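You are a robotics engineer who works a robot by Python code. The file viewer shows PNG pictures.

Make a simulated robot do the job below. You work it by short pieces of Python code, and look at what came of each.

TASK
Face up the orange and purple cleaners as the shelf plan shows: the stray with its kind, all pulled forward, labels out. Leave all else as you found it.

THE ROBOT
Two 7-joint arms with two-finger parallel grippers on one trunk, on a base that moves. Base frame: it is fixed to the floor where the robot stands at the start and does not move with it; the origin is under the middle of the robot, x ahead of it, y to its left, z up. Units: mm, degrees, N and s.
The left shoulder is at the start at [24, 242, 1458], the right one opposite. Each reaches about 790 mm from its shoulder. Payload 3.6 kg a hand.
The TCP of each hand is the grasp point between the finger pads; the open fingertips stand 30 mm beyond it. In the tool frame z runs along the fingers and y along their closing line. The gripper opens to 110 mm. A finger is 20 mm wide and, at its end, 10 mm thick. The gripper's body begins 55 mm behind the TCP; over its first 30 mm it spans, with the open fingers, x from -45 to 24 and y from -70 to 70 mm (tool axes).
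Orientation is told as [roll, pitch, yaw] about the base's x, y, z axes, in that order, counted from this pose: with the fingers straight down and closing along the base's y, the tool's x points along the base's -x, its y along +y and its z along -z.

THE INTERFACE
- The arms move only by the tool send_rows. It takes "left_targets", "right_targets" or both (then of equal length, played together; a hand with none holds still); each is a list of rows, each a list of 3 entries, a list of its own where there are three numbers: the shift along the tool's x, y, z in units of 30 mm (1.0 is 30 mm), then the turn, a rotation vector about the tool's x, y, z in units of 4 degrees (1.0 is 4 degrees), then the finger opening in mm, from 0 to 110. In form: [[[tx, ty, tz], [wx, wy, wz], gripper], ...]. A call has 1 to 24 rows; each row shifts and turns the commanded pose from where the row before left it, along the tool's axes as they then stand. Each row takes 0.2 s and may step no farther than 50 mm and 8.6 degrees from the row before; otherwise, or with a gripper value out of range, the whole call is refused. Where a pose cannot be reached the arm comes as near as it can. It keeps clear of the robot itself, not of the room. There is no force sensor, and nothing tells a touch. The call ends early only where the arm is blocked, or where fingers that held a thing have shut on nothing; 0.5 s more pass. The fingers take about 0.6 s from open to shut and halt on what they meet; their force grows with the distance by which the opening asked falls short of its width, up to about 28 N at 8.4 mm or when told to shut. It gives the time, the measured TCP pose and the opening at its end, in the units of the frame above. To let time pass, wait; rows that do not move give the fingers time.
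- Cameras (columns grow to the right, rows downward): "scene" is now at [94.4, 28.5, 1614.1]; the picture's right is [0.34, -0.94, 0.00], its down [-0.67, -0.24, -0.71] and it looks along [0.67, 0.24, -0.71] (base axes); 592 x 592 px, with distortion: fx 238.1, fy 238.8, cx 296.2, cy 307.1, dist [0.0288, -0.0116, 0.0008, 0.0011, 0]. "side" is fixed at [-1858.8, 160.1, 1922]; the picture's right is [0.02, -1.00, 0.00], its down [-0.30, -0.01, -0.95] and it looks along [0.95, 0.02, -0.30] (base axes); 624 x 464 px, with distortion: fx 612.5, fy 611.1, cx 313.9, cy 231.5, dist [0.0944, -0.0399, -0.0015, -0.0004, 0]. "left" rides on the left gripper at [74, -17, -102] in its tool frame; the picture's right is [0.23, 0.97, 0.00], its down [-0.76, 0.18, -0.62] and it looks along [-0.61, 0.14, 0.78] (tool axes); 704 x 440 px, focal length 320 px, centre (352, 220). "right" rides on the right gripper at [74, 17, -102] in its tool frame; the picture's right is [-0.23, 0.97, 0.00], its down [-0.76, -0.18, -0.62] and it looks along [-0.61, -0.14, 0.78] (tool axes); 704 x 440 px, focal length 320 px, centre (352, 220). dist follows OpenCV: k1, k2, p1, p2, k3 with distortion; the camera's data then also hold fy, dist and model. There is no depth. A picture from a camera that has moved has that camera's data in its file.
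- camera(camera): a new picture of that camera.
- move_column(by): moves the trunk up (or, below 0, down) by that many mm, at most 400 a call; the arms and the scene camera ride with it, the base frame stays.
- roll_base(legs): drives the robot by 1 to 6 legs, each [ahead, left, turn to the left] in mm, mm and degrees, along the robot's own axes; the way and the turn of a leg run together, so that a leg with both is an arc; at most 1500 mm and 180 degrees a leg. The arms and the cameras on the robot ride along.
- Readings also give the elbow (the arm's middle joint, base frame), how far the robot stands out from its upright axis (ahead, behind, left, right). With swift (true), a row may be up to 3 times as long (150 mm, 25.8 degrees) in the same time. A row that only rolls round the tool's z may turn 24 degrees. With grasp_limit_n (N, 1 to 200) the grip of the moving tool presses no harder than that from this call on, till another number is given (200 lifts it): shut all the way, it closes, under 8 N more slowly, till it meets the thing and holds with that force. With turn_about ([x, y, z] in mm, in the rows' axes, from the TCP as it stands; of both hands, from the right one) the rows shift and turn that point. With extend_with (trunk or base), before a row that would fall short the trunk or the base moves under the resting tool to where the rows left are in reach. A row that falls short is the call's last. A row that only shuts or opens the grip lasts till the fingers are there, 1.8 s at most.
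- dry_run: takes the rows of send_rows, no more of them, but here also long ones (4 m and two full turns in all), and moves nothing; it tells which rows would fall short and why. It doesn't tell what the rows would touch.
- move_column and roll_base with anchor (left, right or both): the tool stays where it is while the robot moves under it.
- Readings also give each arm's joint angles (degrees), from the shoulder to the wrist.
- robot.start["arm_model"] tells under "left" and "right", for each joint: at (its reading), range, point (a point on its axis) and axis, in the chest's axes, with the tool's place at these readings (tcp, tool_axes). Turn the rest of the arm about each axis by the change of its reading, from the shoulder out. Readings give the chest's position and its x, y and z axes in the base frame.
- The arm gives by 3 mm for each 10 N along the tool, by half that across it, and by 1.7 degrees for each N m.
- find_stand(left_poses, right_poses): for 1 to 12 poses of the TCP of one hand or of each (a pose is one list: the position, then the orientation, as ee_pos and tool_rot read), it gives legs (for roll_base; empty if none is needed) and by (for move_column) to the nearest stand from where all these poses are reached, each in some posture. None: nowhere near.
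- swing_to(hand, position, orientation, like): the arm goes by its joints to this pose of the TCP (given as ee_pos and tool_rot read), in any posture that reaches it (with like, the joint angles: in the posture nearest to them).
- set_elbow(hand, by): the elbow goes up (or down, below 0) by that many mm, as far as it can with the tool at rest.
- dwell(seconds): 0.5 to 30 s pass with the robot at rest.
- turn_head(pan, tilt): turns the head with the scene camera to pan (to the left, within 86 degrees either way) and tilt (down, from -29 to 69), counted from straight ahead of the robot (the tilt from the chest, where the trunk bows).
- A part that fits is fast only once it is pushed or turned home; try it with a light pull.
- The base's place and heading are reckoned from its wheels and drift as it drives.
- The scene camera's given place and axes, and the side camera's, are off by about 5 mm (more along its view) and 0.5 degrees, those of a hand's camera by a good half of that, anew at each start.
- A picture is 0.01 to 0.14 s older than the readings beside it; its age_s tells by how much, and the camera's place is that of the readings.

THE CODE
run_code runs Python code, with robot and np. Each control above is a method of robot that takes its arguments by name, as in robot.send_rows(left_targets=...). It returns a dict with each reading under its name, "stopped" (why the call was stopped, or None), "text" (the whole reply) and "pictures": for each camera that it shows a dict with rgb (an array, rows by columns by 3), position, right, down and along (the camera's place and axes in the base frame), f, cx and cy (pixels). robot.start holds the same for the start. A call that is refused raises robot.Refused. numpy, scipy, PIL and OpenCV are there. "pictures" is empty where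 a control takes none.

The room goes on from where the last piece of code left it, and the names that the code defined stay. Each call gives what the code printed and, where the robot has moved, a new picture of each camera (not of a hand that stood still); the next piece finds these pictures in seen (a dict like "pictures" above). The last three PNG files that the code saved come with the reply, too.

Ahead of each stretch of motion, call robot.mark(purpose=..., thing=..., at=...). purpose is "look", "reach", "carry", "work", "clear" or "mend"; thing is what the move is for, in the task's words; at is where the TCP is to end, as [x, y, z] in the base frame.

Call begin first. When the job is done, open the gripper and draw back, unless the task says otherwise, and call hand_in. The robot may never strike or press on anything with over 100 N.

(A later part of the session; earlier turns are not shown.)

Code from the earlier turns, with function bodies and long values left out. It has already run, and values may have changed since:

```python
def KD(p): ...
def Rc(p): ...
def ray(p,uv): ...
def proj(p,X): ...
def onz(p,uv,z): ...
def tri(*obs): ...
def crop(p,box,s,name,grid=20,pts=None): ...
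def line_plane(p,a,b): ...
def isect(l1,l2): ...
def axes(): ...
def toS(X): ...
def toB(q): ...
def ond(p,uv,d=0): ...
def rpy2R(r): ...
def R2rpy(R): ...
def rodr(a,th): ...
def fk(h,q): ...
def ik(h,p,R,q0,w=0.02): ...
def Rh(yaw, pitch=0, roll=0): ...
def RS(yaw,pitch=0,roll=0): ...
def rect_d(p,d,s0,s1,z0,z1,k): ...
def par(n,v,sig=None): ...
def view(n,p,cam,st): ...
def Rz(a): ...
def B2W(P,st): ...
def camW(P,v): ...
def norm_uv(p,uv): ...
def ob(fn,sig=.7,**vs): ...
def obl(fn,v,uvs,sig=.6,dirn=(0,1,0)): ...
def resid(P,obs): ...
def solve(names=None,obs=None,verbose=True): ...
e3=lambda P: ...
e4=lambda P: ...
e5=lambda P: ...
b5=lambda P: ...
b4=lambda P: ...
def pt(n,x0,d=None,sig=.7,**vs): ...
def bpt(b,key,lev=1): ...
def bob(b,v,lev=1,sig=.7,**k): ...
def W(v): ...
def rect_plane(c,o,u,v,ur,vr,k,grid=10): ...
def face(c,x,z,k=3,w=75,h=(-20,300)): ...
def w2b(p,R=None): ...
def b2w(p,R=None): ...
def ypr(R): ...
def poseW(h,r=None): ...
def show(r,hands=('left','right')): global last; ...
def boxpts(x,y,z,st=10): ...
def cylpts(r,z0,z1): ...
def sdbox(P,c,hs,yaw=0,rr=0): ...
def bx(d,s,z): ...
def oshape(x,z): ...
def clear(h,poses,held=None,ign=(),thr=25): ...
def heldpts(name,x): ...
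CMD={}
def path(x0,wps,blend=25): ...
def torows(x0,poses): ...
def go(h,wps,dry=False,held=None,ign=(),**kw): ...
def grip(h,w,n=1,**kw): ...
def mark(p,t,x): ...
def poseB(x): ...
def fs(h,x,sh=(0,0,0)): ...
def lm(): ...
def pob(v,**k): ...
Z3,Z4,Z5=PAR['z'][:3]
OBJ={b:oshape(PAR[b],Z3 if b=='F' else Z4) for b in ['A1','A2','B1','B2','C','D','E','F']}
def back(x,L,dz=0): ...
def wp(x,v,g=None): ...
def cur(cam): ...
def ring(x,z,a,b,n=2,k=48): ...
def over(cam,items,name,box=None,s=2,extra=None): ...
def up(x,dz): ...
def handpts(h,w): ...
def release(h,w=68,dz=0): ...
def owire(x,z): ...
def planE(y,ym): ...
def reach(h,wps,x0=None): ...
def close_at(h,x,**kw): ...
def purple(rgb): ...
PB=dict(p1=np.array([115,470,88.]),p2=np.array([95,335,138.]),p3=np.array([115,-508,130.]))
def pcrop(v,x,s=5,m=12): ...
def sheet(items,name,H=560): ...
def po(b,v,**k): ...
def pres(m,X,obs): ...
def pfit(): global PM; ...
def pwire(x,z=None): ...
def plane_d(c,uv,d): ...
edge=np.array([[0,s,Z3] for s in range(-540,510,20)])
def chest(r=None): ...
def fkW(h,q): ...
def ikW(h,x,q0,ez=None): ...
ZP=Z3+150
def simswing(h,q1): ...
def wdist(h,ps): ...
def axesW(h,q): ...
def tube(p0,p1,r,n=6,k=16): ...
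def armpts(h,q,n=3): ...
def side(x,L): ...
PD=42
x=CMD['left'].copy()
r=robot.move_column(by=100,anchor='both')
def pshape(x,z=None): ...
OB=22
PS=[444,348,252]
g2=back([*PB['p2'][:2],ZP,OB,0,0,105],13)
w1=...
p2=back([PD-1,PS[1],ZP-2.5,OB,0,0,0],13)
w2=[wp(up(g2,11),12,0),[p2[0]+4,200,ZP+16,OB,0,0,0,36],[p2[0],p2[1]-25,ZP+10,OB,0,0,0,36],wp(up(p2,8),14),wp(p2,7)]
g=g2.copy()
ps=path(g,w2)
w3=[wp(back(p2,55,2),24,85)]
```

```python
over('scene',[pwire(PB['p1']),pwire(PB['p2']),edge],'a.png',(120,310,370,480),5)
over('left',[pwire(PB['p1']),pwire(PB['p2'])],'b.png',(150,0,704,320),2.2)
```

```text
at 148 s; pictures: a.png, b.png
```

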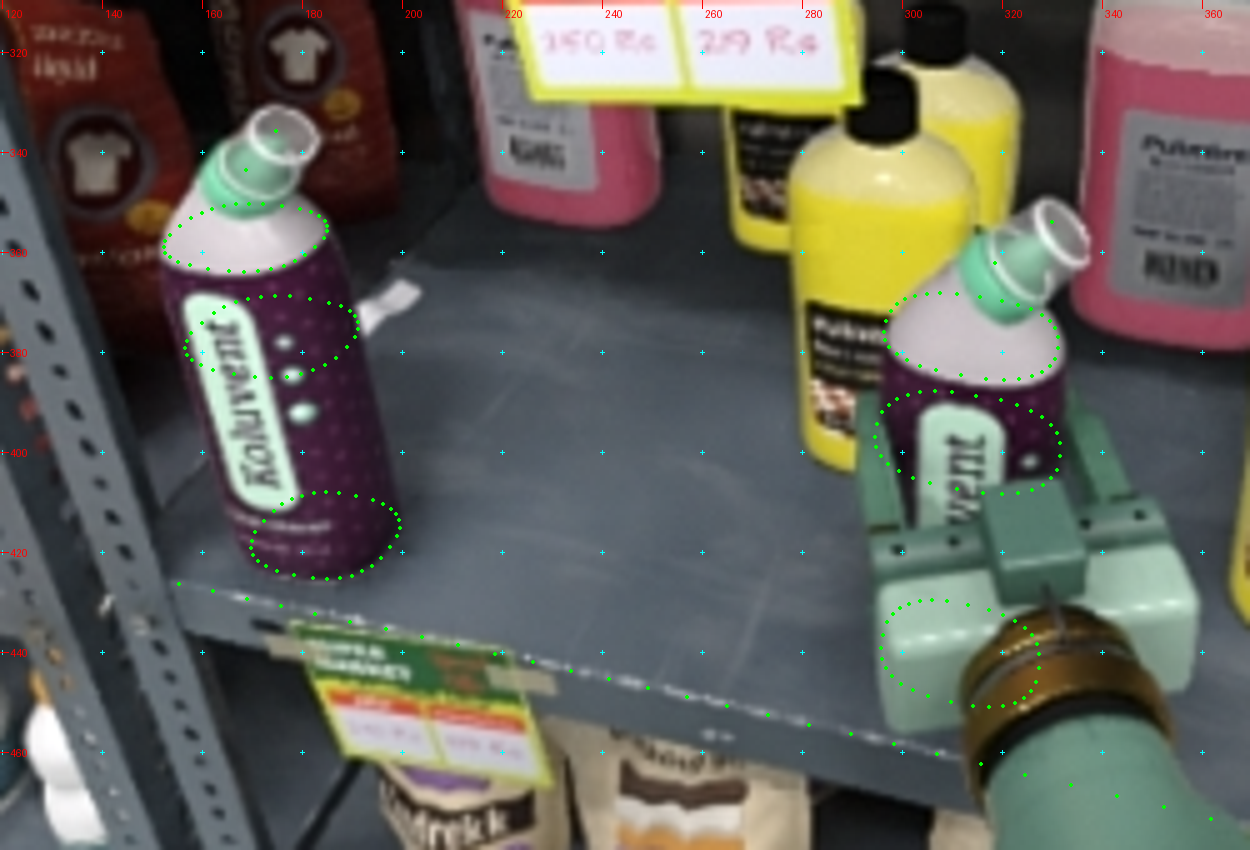

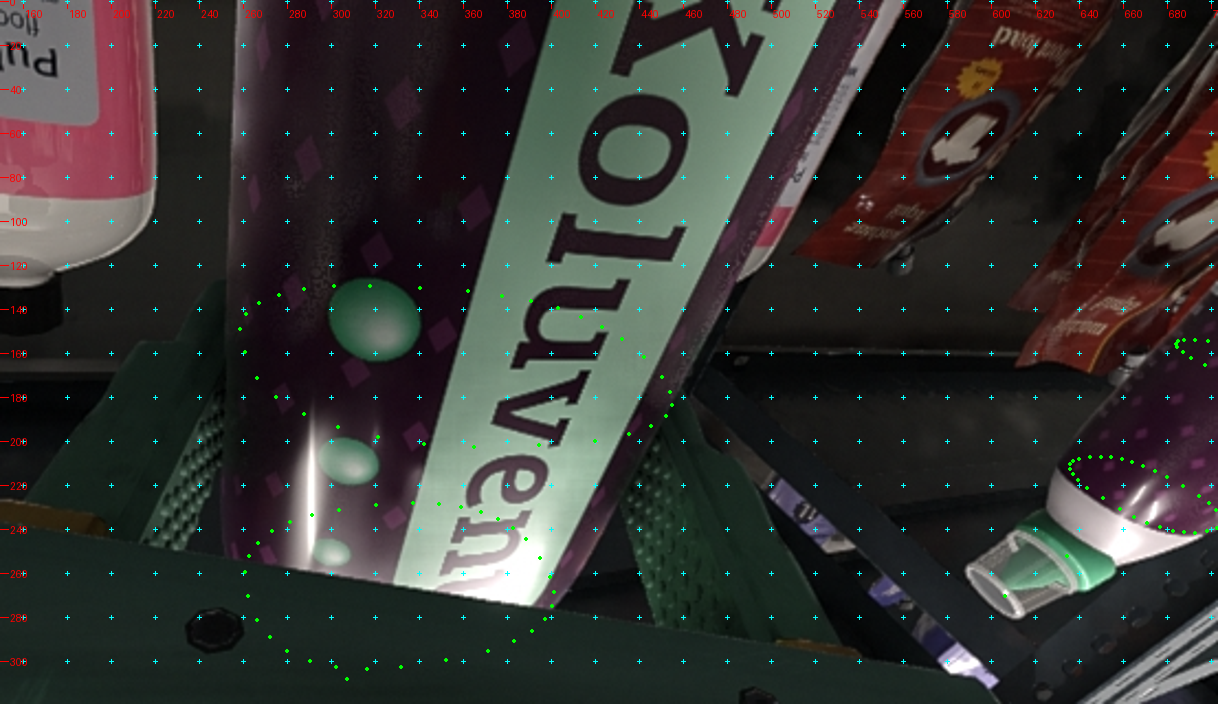

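```python
PS=[444,347,250]
p2=back([PD-1,PS[1],ZP-2.5,OB,0,0,0],13)
w2=[wp(up(g2,11),12,0),[p2[0]+4,200,ZP+16,OB,0,0,0,36],[p2[0],p2[1]-25,ZP+10,OB,0,0,0,36],wp(up(p2,8),14),wp(p2,7)]
mark('carry','purple cleaner to the middle place',p2)
go('left',w2)
PB['p2']=np.array([PD,PS[1],0.]);OBJ['p2']=pshape(PB['p2'])
for y in(-20,-25,-30,-35,-40):
    for sh in(5,15):
        print(y,sh,end=' ');clear('right',[back([*PB['p3'][:2],Z3+125,y,0,0,100],sh+k) for k in(0,20,40,60,80)],thr=22)
```

```text
stopped: None t 150.9 chestW [-460.6   25.2 1096.5]
  left [ 29.3 342.  887.3  22.3  -0.1  -0.4] grip 76.3 q [17.9, 24.4, -18.4, 117.7, -29.9, -62.5, 80.2] elb [-400.4  390.6  807.4]
  err [ 0.4 -0.1  4.1  0.3 -0.1 -0.4]
-20 5   clearance {('fing', 'p3'): (11.3, 1), ('body', 'postR'): (21.9, 0)}
-20 15   clearance {('fing', 'p3'): (11.3, 1), ('body', 'postR'): (21.9, 0)}
-25 5   clearance {('fing', 'p3'): (10.8, 1), ('fing', 'pink'): (19.7, 1), ('body', 'pink'): (17.7, 0)}
-25 15   clearance {('fing', 'p3'): (10.8, 1), ('fing', 'pink'): (19.7, 3), ('body', 'pink'): (17.7, 0)}
-30 5   clearance {('fing', 'p3'): (10.4, 0), ('fing', 'pink'): (12.9, 2), ('body', 'pink'): (10.9, 0)}
-30 15   clearance {('fing', 'p3'): (10.4, 0), ('fing', 'pink'): (12.9, 1), ('body', 'pink'): (10.9, 0)}
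-35 5   clearance {('fing', 'p3'): (10.1, 0), ('fing', 'pink'): (5.3, 3), ('body', 'pink'): (3.3, 1)}
-35 15   clearance {('fing', 'p3'): (10.2, 1), ('fing', 'pink'): (5.2, 3), ('body', 'pink'): (3.2, 0)}
-40 5   clearance {('fing', 'p3'): (10.0, 1), ('fing', 'pink'): (-3.2, 4), ('body', 'pink'): (-5.2, 2), ('cam', 'pink'): (21.8, 0)}
-40 15   clearance {('fing', 'p3'): (10.0, 0), ('fing', 'pink'): (-3.2, 2), ('body', 'pink'): (-5.2, 1), ('cam', 'pink'): (21.8, 0)}
at 151 s; pictures: scene, left, side
```

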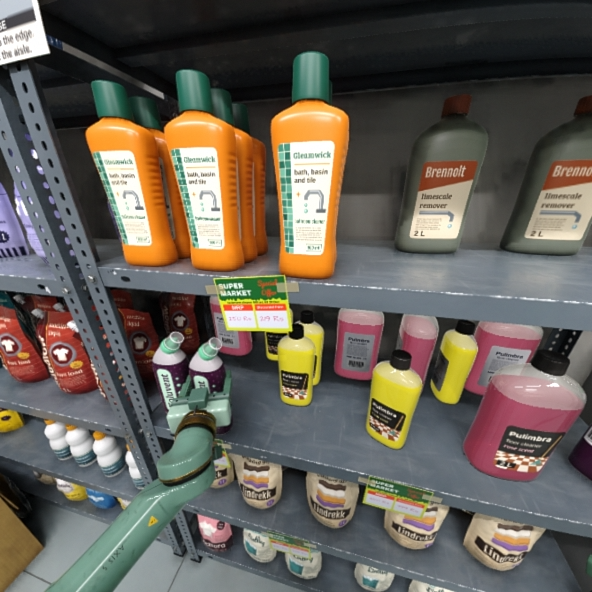

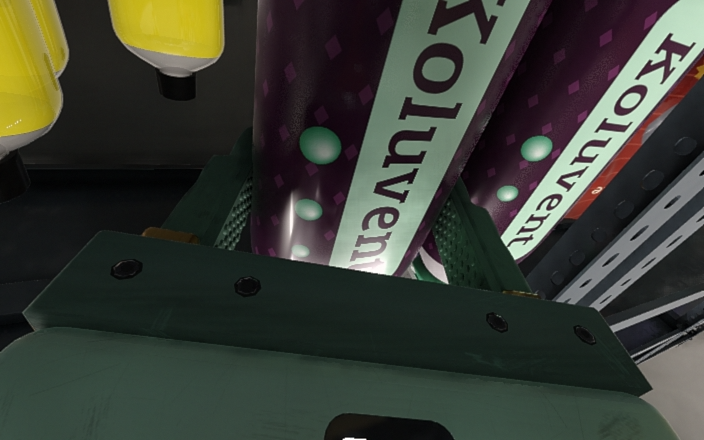

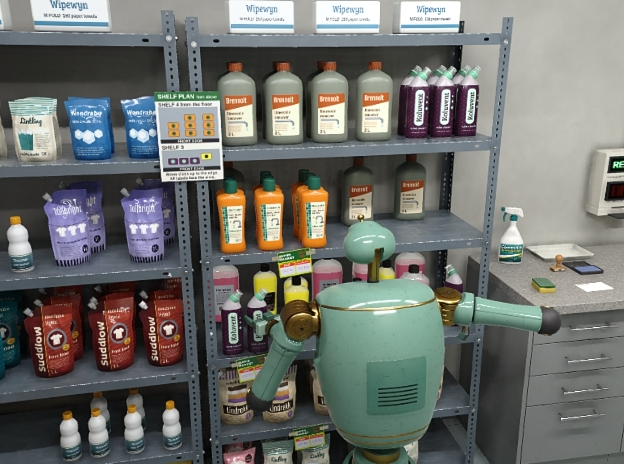

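```python
HR,HL=163,115
g3=back([*PB['p3'][:2],Z3+HR,-27,0,0,100],7)
r1=[[-70,-385,905,2,8,1,100,40],wp(back(g3,125),36),wp(back(g3,90),28)]
r2=[wp(back(g3,30),26),wp(g3,16)]
HO=np.array([-100,25]);ZH=Z3+45
hR=back([*HO,ZH+HR,92,0,0,0],7)
r3=[wp(up(g3,12),12,0),[20,-470,g3[2]+18,-24,0,0,0,26],[-60,-425,g3[2]+30,-8,0,0,0,34],[-80,-260,hR[2],40,0,0,0,42],[-95,-70,hR[2],78,0,0,0,42],wp(hR,34)]
hL=back([*HO,ZH+HL,-93,0,0,108],13)
l1=[wp(back(p2,58,2),22,84),[-45,270,ZP,0,0,0,100,38],[-75,170,ZP+8,-55,0,0,108,40],wp(back(hL,85),36)]
l2=[wp(back(hL,25),24),wp(hL,15)]
p3=back([PD-1,PS[2],Z3+HL-2,OB,0,0,0],13)
l3=[[-60,110,hL[2]-5,-50,0,0,0,36],[10,200,p3[2]+22,10,0,0,0,36],[p3[0],p3[1]-22,p3[2]+12,OB,0,0,0,30],wp(up(p3,8),14),wp(p3,7)]
ps=path(CMD['right'],r1+r2);clear('right',ps);wdist('right',ps)
g=g3.copy();g[6]=0;ps=path(g,r3);clear('right',ps,heldpts('p3',g),('p3',));wdist('right',ps)
x=CMD['left'].copy();x[6]=84;ps=path(x,l1+l2);clear('left',ps);wdist('left',ps)
reach('right',r1+r2);reach('right',r1+r2+r3);reach('left',l1,x);reach('left',l1+l2+l3,x)
```

```text
clearance {('fing', 'pink'): (17.1, 11), ('fing', 'p3'): (10.6, 13), ('body', 'pink'): (15.2, 15)}
  wrist-shoulder min/max 290 0 462
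  clearance {('body', 'pink'): (15.2, 0), ('held', 's3'): (5.7, 0)}
  wrist-shoulder min/max 301 10 460
  clearance {('fing', 'p2'): (1.9, 0), ('fing', 'p1'): (8.5, 0)}
  wrist-shoulder min/max 292 7 409
16 every row is in reach
37 every row is in reach
19 every row is in reach
42 every row is in reach
at 151 s; pictures: scene, side
```

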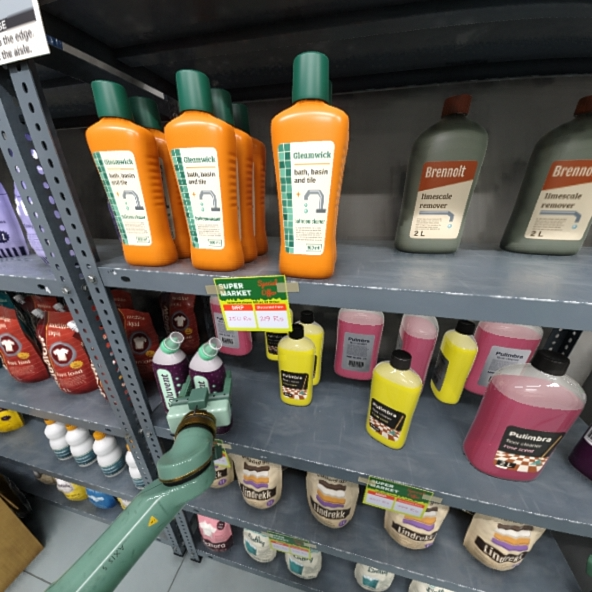

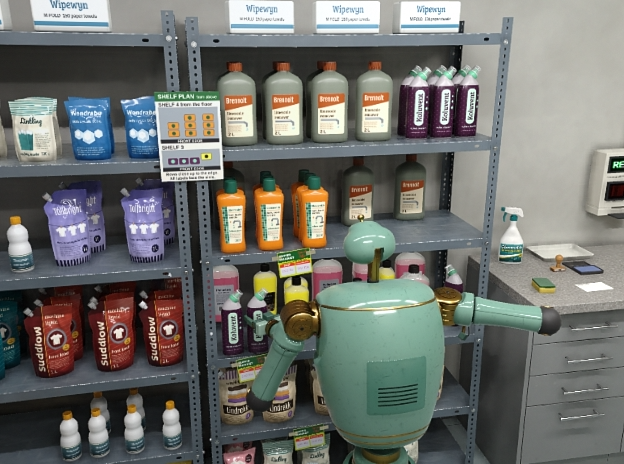

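```python
def go2(wl,wr):
    ps={'left':path(CMD['left'],wl),'right':path(CMD['right'],wr)};n=max(map(len,ps.values()));assert n<=24
    for h in ps: ps[h]=np.vstack([np.tile(CMD[h],(n-len(ps[h]),1)),ps[h]])
    r=robot.send_rows(**{h+'_targets':torows(CMD[h],ps[h]) for h in ps});show(r)
    for h in ps: CMD[h]=ps[h][-1].copy();print('  err',h,poseW(h)-CMD[h][:6])
    assert not r['stopped']
mark('clear','purple cleaner in the middle place',l1[0])
release('left',84)
mark('reach','purple cleaner at the far right',g3)
go2(l1,r1)
```

```text
stopped: None t 151.9 chestW [-460.5   25.4 1096.2]
  left [ 28.  342.  884.7  21.6  -0.   -0.3] grip 83.8 q [17.6, 24.8, -18.4, 117.6, -30.0, -61.9, 80.5] elb [-400.5  389.2  806.9]
stopped: None t 156.8 chestW [-460.4   25.4 1096.2]
  left [-94.7 124.4 898.5 -93.1  -0.2  -0.2] grip 107.8 q [49.8, 50.9, -55.7, 105.3, -45.3, 56.8, 71.3] elb [-307.9  497.   928.6]
  right [  20.  -455.7  901.2  -26.7    0.    -0.1] grip 99.7 q [98.4, 76.0, -122.0, 113.0, 125.2, 87.4, -80.6] elb [-337.8 -507.5 1068.9]
  err left [ 0.2  1.6  2.8 -0.1 -0.2 -0.2]
  err right [-2.2  0.1  2.5  0.3  0.  -0.1]
at 157 s; pictures: scene, right, left, side
```

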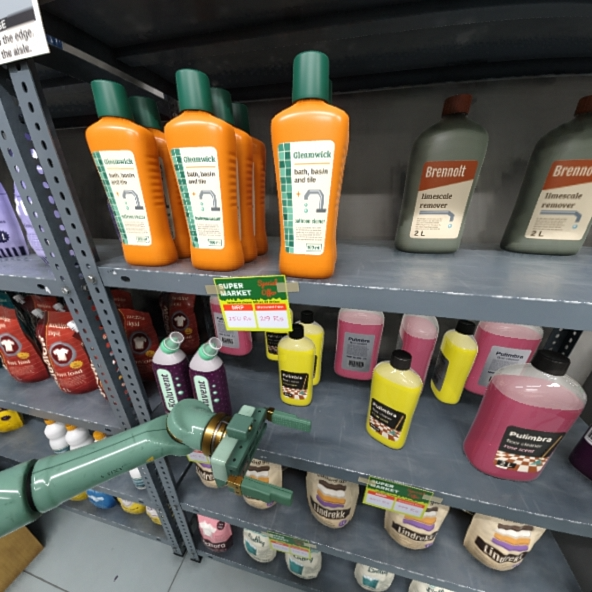

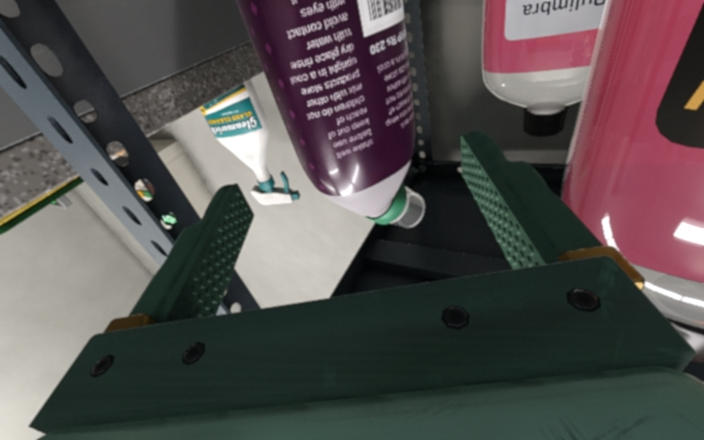

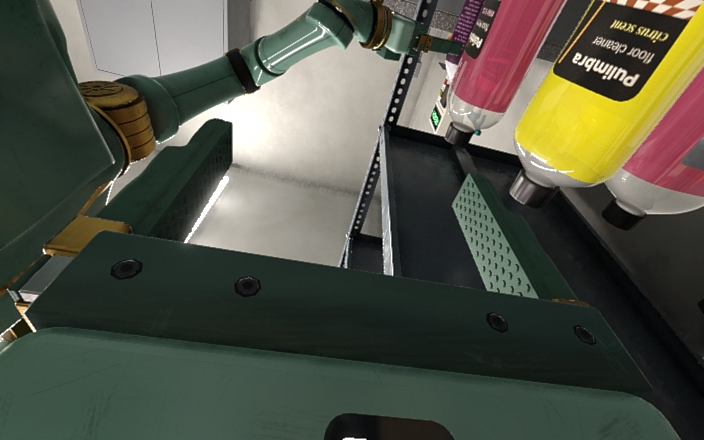

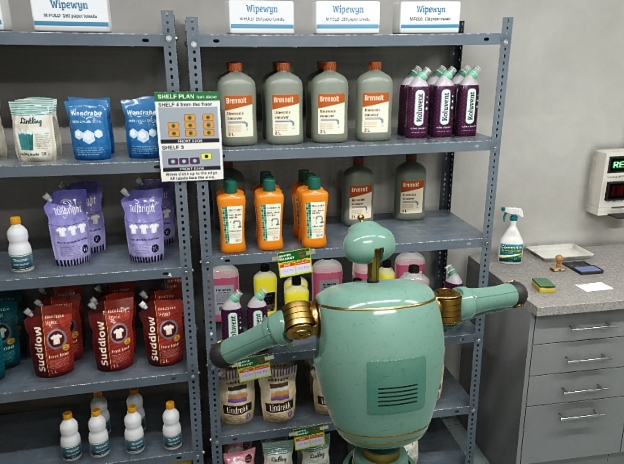

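```python
over('right',[pwire(PB['p3']),np.array([[-2,-556,z] for z in range(760,1100,10)])]+[ring([103,-321,5],Z3+z,48,73,3) for z in(120,205)],'a.png',(0,0,704,380),2.2)
```

```text
at 157 s; pictures: a.png
```

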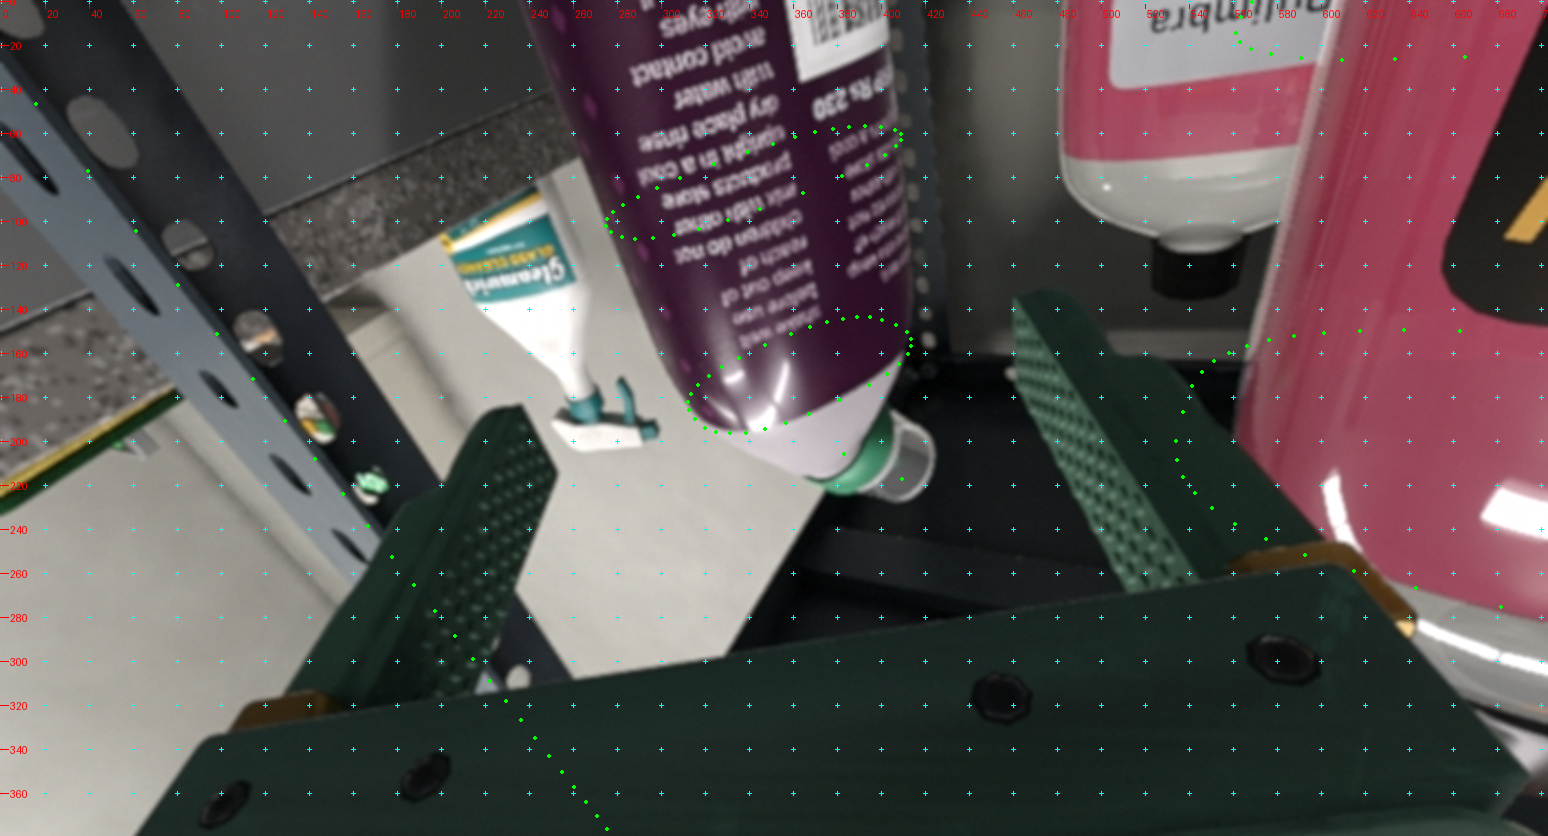

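```python
# keep my record of the commanded poses equal to what the arms read
CMD['right'][:3]+=[-1.5,0,2.2];CMD['left'][2]+=2.2
assert reach('right',r2+r3)
go('right',r2);w=grip('right',0)
```

```text
27 every row is in reach
stopped: None t 158.5 chestW [-460.3   25.5 1096.2]
  right [ 103.3 -495.8  898.4  -26.9   -0.    -0.1] grip 99.7 q [97.2, 66.9, -117.9, 90.9, 134.0, 70.8, -69.6] elb [-292.7 -489.8 1063. ]
  err [ 0.9  0.9 -0.3  0.1 -0.  -0.1]
stopped: None t 159.5 chestW [-461.9   26.  1096.8]
  right [ 103.5 -495.7  899.3  -26.7   -0.1   -0.2] grip 74.8 q [99.2, 66.5, -120.5, 90.8, 134.2, 71.0, -68.8] elb [-290.9 -490.6 1063.1]
at 160 s; pictures: scene, right, left, side
```

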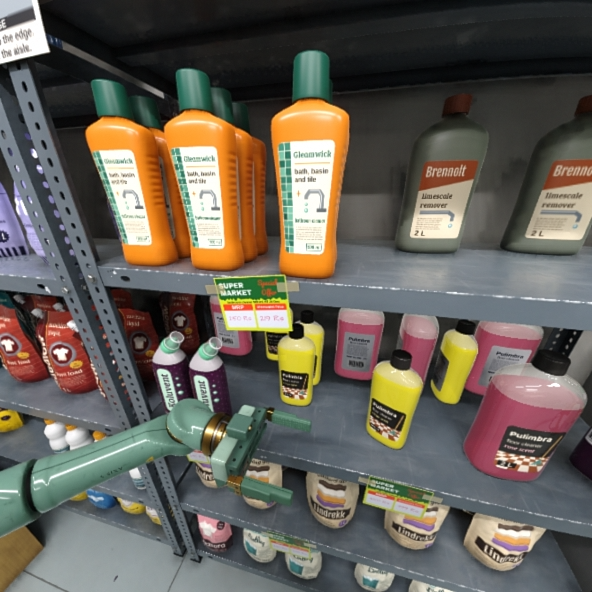

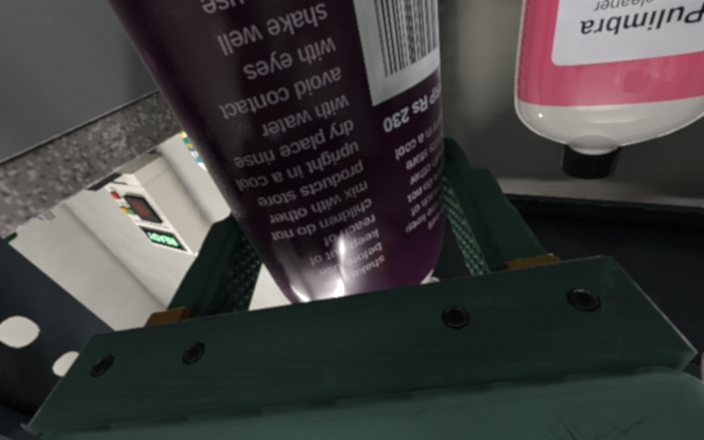

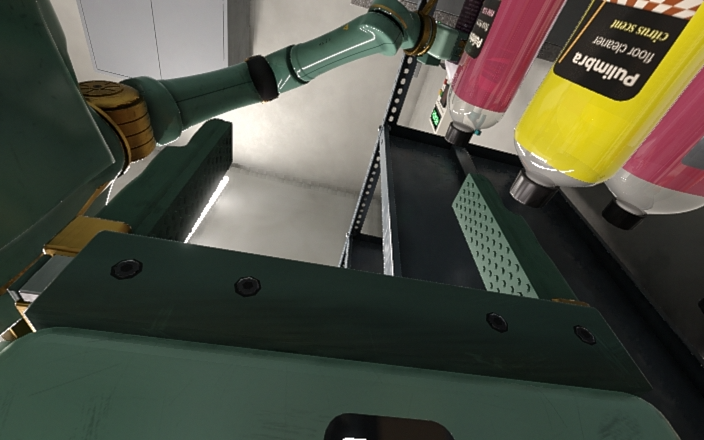

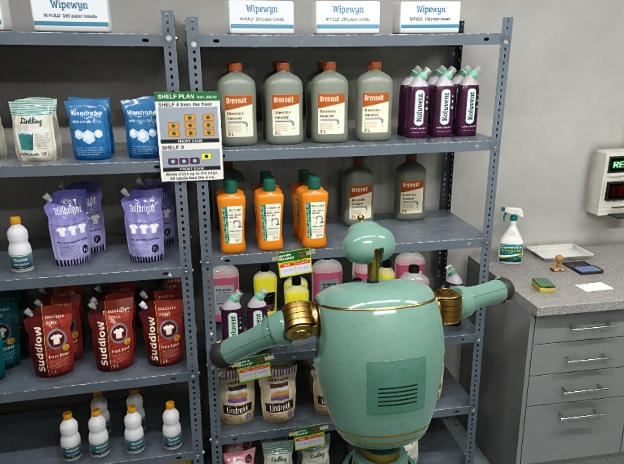

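```python
Rg=seen['right']['rgb'].copy()
mark('carry','purple cleaner from the far right to the left hand',hR)
go('right',[wp(up(g3,12),12,0),[42,-476,g3[2]+16,-25,0,0,0,26]])
```

```text
stopped: None t 161.6 chestW [-460.5   25.8 1095.6]
  right [  42.2 -476.9  913.7  -24.7    0.    -0.1] grip 74.8 q [99.9, 77.6, -119.7, 108.4, 129.0, 76.4, -76.4] elb [-348.3 -514.  1070.6]
  err [ 0.2 -0.9 -1.   0.3  0.  -0.1]
at 162 s; pictures: scene, right, left, side
```

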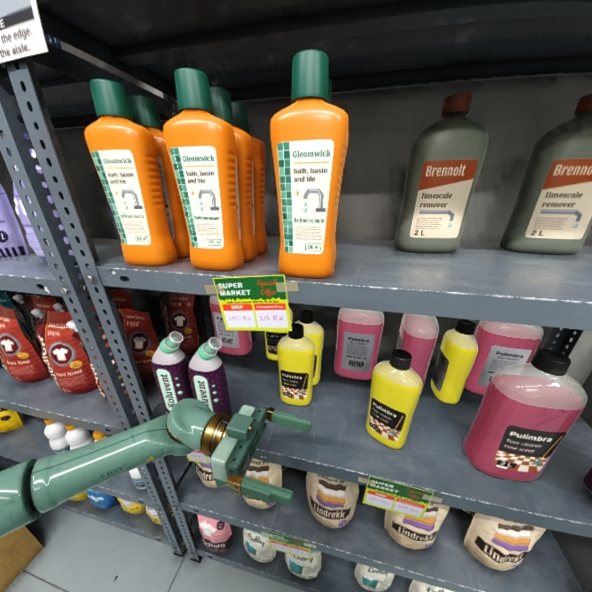

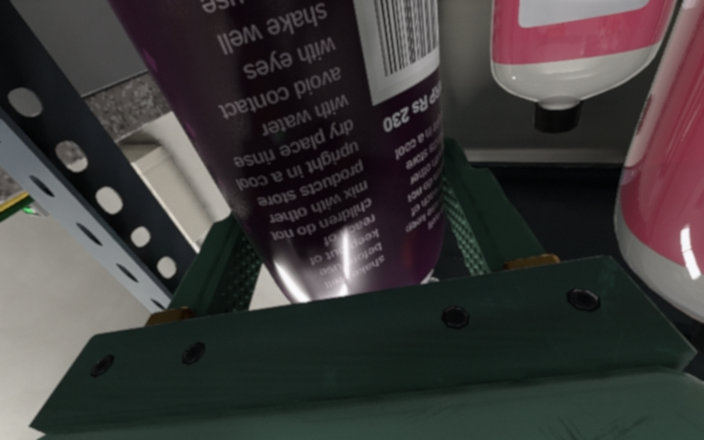

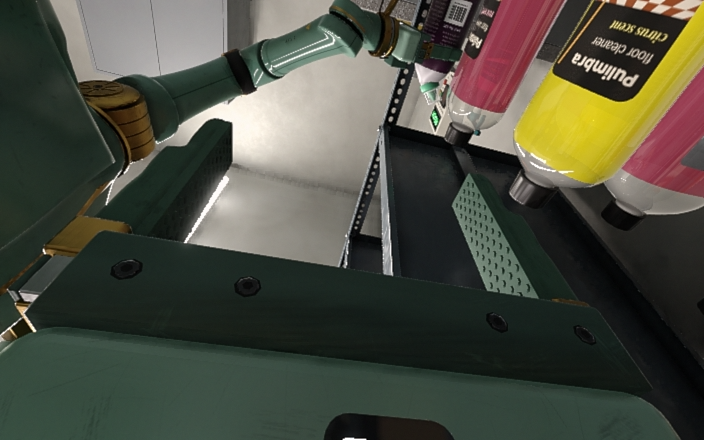

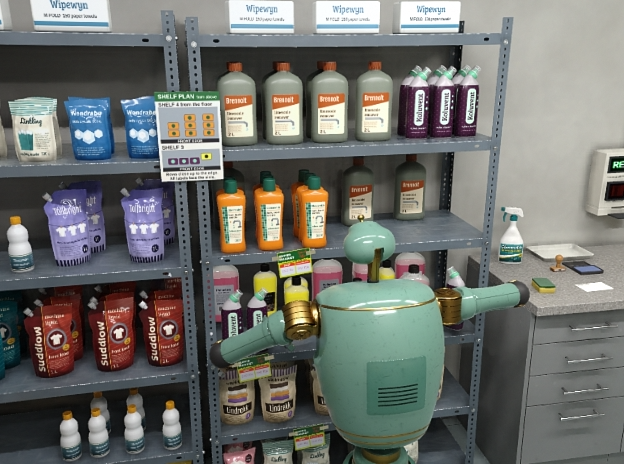

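```python
r4=[[-55,-428,g3[2]+30,-10,0,0,0,32]]+r3[3:]
assert reach('right',r4)
go('right',r4)
```

```text
19 every row is in reach
stopped: None t 166.2 chestW [-459.9   26.3 1095. ]
  right [-100.5   20.3  943.    91.9    0.1   -0.2] grip 74.8 q [105.1, 43.1, -120.4, 113.9, 33.1, 37.1, 21.1] elb [-189.  -408.6 1081.5]
  err [-0.7  2.3 -0.7 -0.1  0.1 -0.2]
at 166 s; pictures: scene, right, left, side
```

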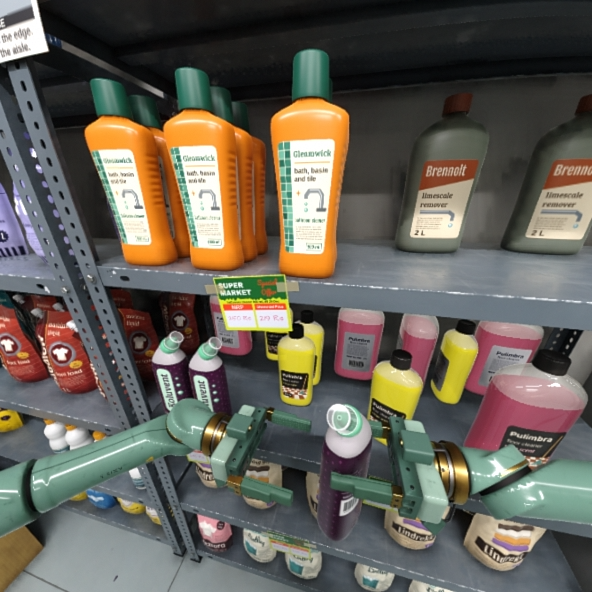

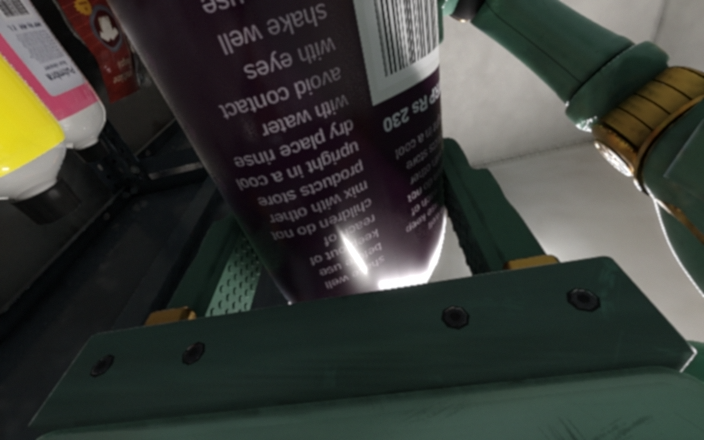

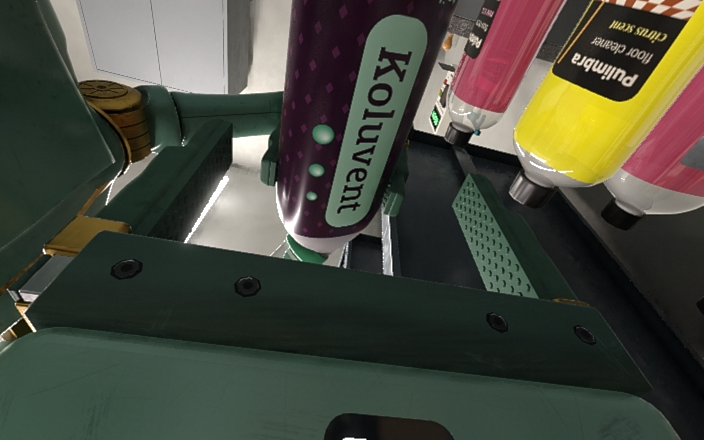

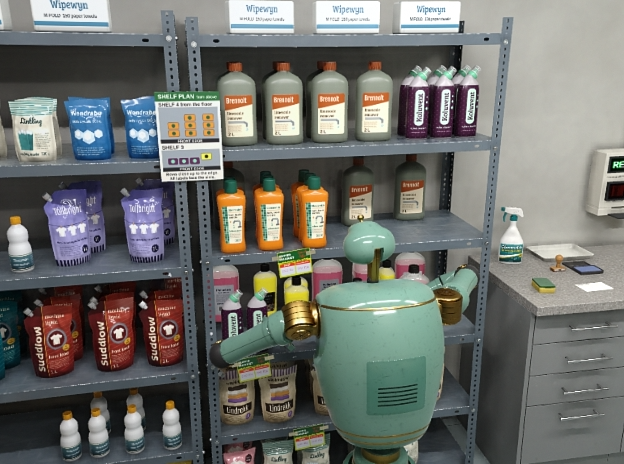

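```python
pr=poseW('right');c3=back(np.r_[pr,0],-7);x3=np.array([c3[0],c3[1],pr[3]+153]);z3=pr[2]-(899-Z3);print(x3,z3)
over('left',[pwire(x3,z3)],'a.png',(150,0,600,330),2.6)
over('scene',[pwire(x3,z3),pwire(PB['p1']),pwire(PB['p2'])],'b.png',(130,310,470,592),3.8)
reach('left',l2)
```

```text
[-100.7   27.3  244.9] 779.7424350020316
6 every row is in reach
at 166 s; pictures: scene, side, a.png, b.png
```

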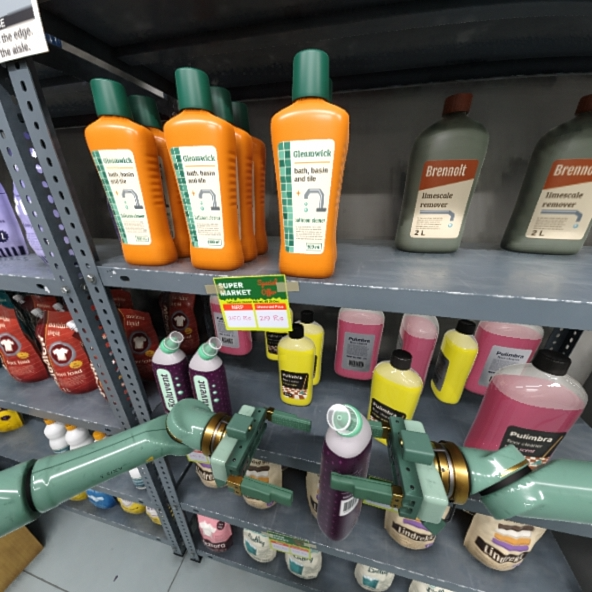

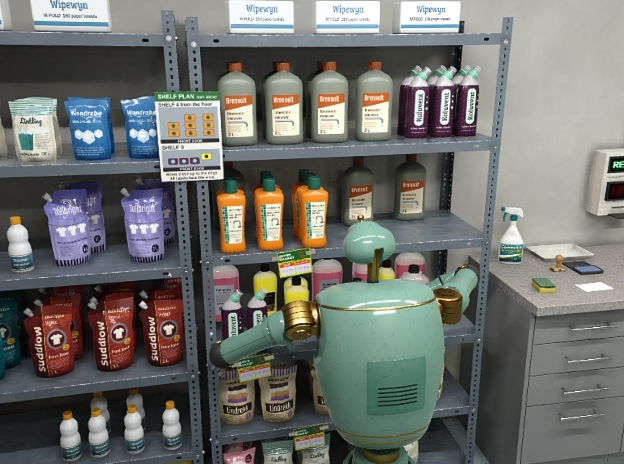

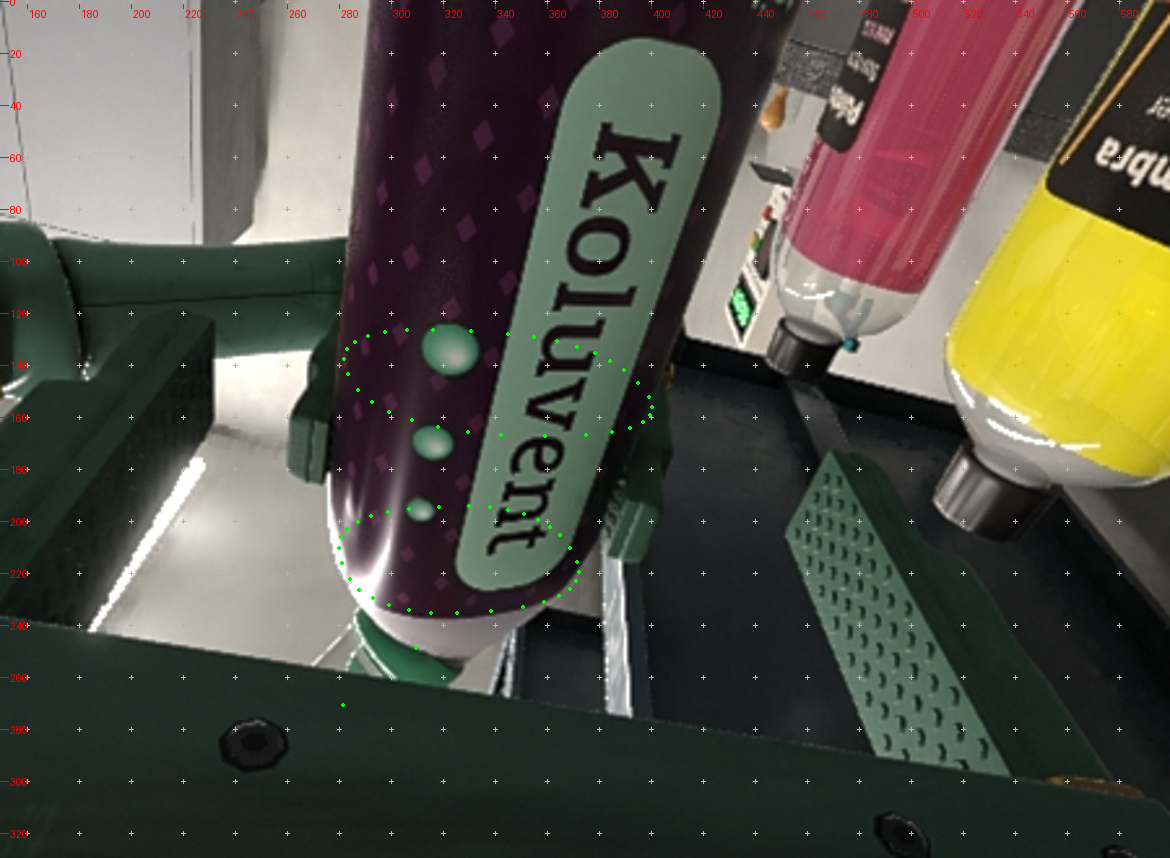

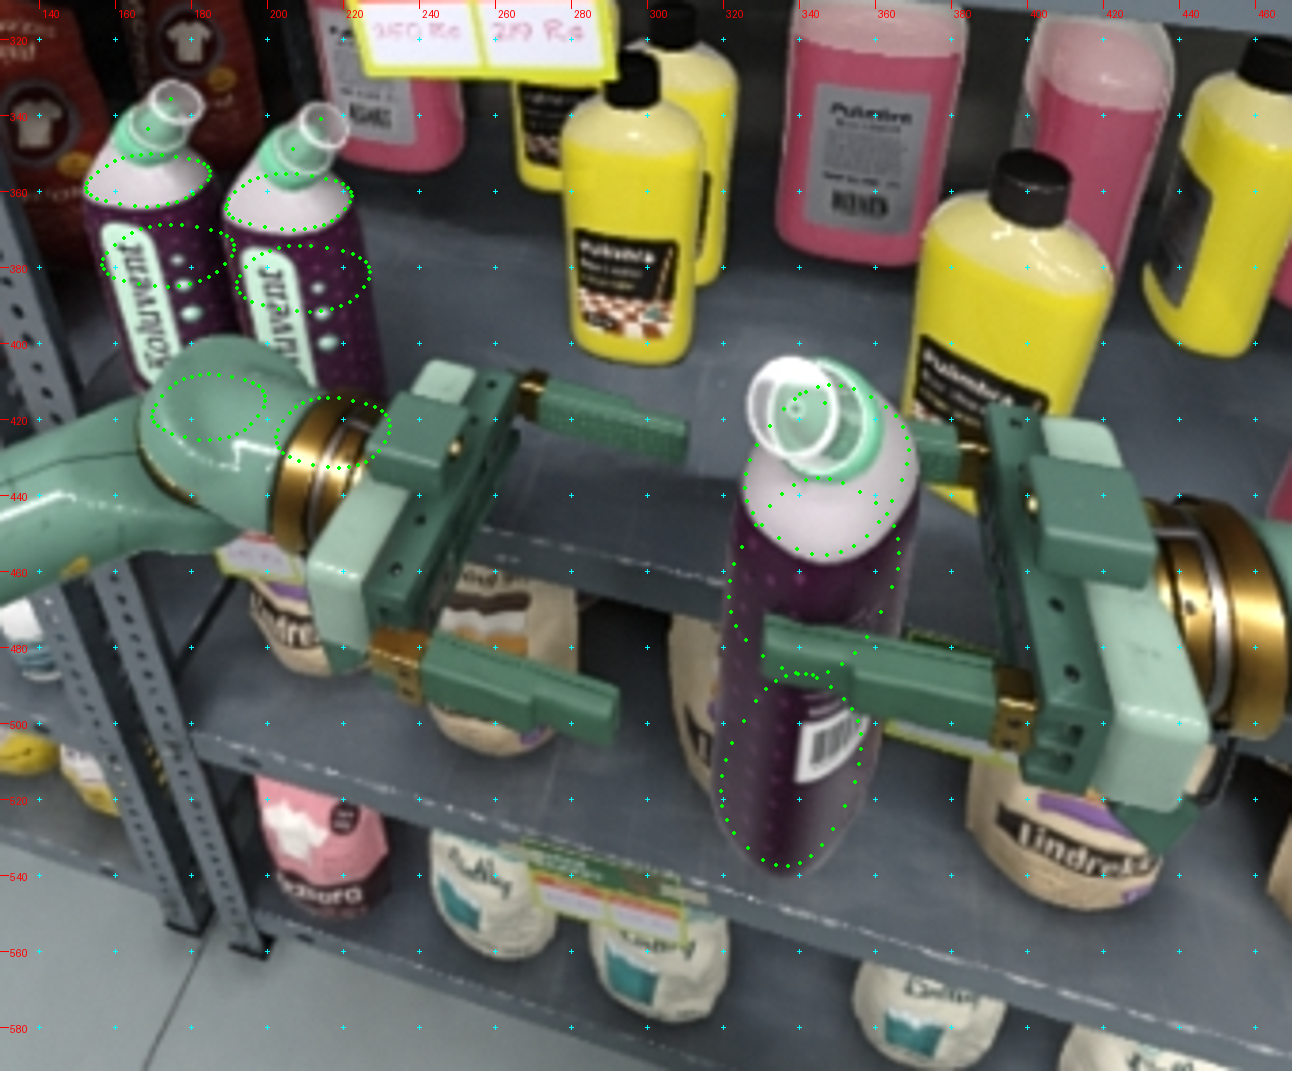

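```python
hL=back([-101,26,z3+117,-93,0,0,108],11)
mark('reach','purple cleaner in the right hand',hL)
go('left',[wp(back(hL,25),24),wp(hL,15)]);w=grip('left',0);show(last)
```

```text
stopped: None t 167.9 chestW [-459.7   26.4 1095. ]
  left [-100.7   36.3  898.9  -93.    -0.3   -0.3] grip 107.8 q [54.2, 40.4, -62.5, 106.9, -50.0, 43.1, 81.9] elb [-271.6  453.9  904. ]
  err [-0.3 -0.7  2.2 -0.  -0.3 -0.3]
stopped: None t 169.0 chestW [-459.8   26.3 1095. ]
  left [-100.9   36.7  899.4  -93.    -0.2   -0.2] grip 76.8 q [54.2, 40.6, -62.5, 107.0, -50.0, 43.1, 82.0] elb [-271.6  453.9  904. ]
stopped: None t 169.0 chestW [-459.8   26.3 1095. ]
  left [-100.9   36.7  899.4  -93.    -0.2   -0.2] grip 76.8 q [54.2, 40.6, -62.5, 107.0, -50.0, 43.1, 82.0] elb [-271.6  453.9  904. ]
  right [-100.9   17.5  942.8   91.8    0.2   -0.4] grip 74.8 q [105.0, 43.1, -120.4, 113.8, 32.9, 37.3, 21.0] elb [-189.  -408.6 1081.5]
at 169 s; pictures: scene, right, left, side
```

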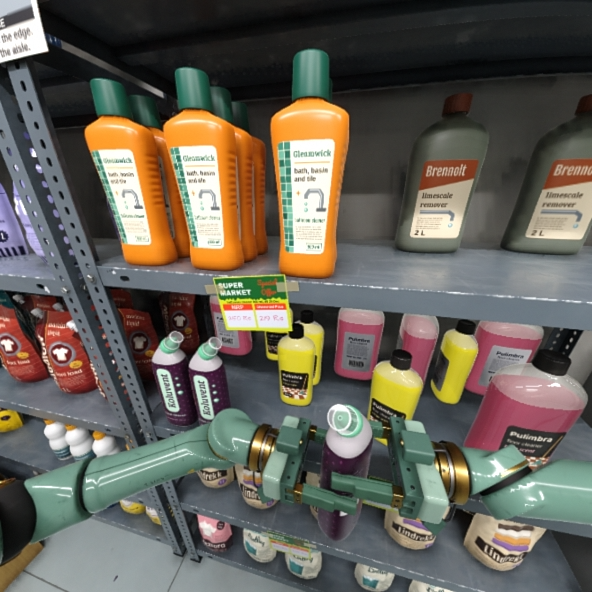

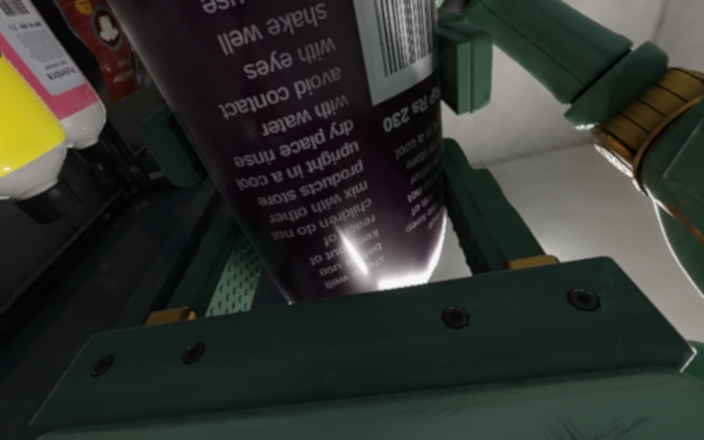

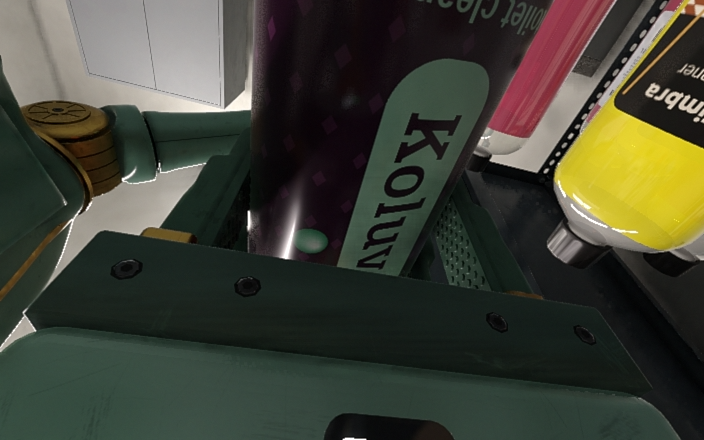

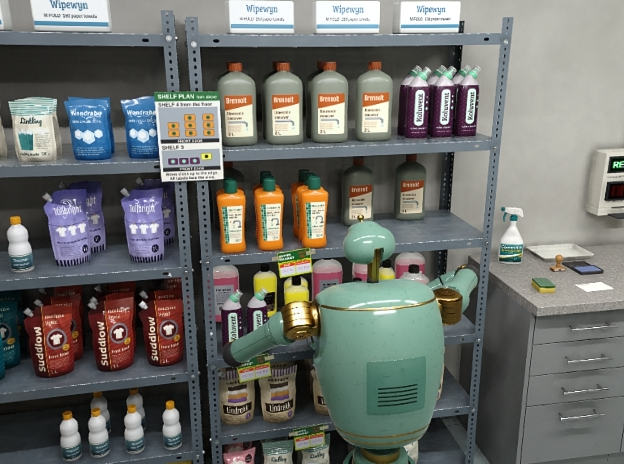

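```python
def go2(wl,wr):
    ps={'left':path(CMD['left'],wl),'right':path(CMD['right'],wr)};n=max(map(len,ps.values()));assert n<=24
    for h in ps: ps[h]=np.vstack([ps[h],np.tile(ps[h][-1],(n-len(ps[h]),1))])
    rows={h+'_targets':torows(CMD[h],ps[h]) for h in ps}
    t=robot.dry_run(**rows)['text'];print(t);assert t.startswith('every')
    r=robot.send_rows(**rows);show(r)
    for h in ps: CMD[h]=ps[h][-1].copy();print('  err',h,poseW(h)-CMD[h][:6])
    assert not r['stopped']
p3=back([PD-1,PS[2],hL[2]-(z3-Z3)-2,OB,0,0,0],12)
l3=[wp(back(hL,30),26,0),[-55,125,hL[2]-5,-48,0,0,0,36],[10,200,p3[2]+26,10,0,0,0,36],[p3[0],p3[1]-18,p3[2]+14,OB,0,0,0,30]]
rr=[wp(back(hR,60),30,105),[-135,-150,930,72,0,0,110,38]]
OBJ['p3']=pshape([-101,25,245],z3)
clear('left',path(CMD['left'],l3+[wp(up(p3,8),14),wp(p3,7)]),heldpts('p3',CMD['left']),('p3',))
mark('clear','purple cleaner passed to the left hand',rr[-1])
release('right',105)
mark('carry','purple cleaner to the third place',p3)
go2(l3,rr)
```

```text
clearance {('held', 'tag'): (13.3, 10), ('held', 's3'): (-1.9, 20), ('fing', 'p2'): (4.4, 20), ('held', 'p2'): (11.1, 19)}
stopped: None t 169.8 chestW [-459.8   26.3 1095. ]
  right [-100.5   16.8  942.6   91.9    0.    -0.1] grip 104.7 q [105.1, 43.2, -120.4, 113.9, 32.9, 37.4, 21.1] elb [-191.9 -407.  1082.7]
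every row is in reach
stopped: None t 173.9 chestW [-461.2   26.7 1096.5]
  left [ 28.5 227.7 864.   21.8   0.6  -0.1] grip 76.8 q [30.5, 21.6, -44.9, 110.8, -31.3, -86.3, 98.5] elb [-343.9  366.5  813.1]
  right [-135.6 -150.   929.2   72.2    0.2    0.1] grip 107.6 q [103.9, 80.4, -126.1, 128.0, 20.8, 37.8, 21.1] elb [-363.  -514.5 1073.6]
  err left [-1.4  0.2 -0.7 -0.2  0.6 -0.1]
  err right [-0.6  0.  -0.8  0.2  0.2  0.1]
at 174 s; pictures: scene, right, left, side
```

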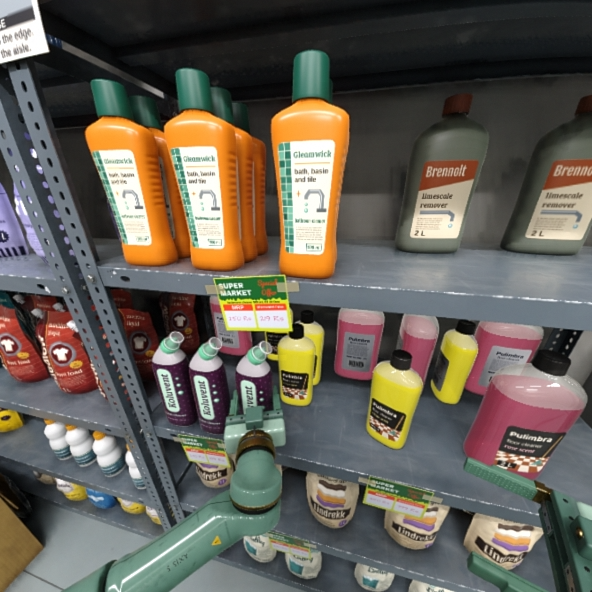

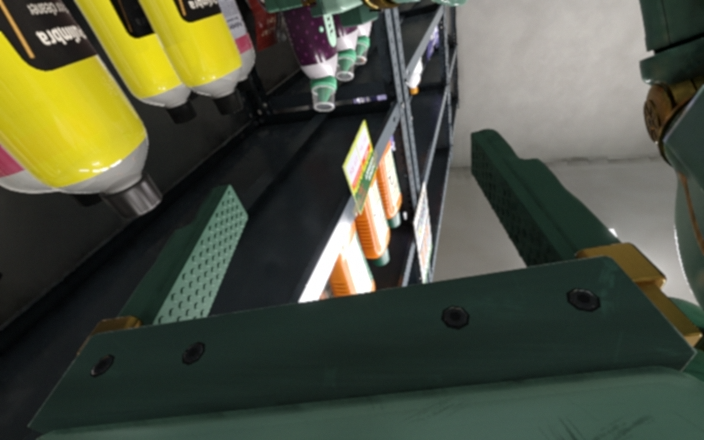

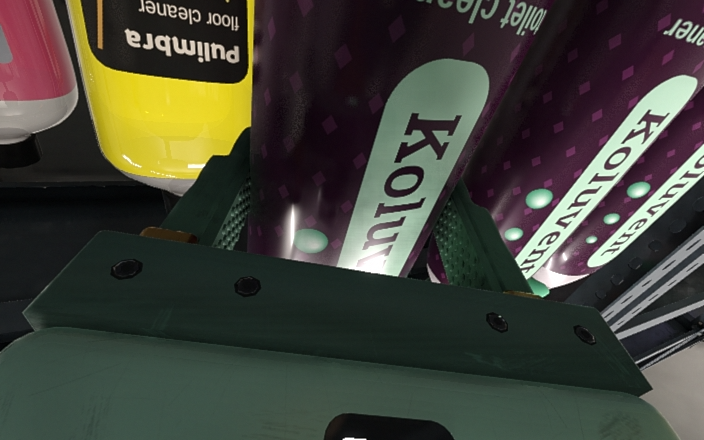

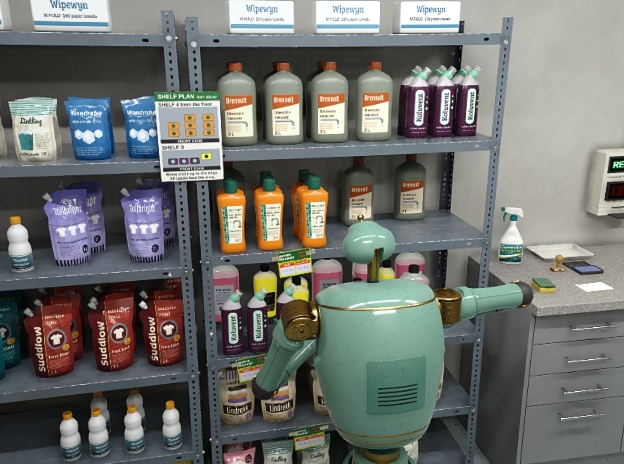

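```python
pl=poseW('left');c3=back(np.r_[pl,0],-12);x3=np.array([c3[0],c3[1],pl[3]-OB]);zb=pl[2]-119.7;print(x3,zb-Z3)
over('scene',[pwire(x3,zb),pwire(PB['p1']),pwire(PB['p2'])],'a.png',(130,310,340,480),6)
over('side',[pwire(x3,zb),pwire(PB['p1']),pwire(PB['p2'])],'b.png',(195,265,320,370),8)
```

```text
[ 39.6 232.1  -0.2] 8.55756499796837
at 174 s; pictures: a.png, b.png
```

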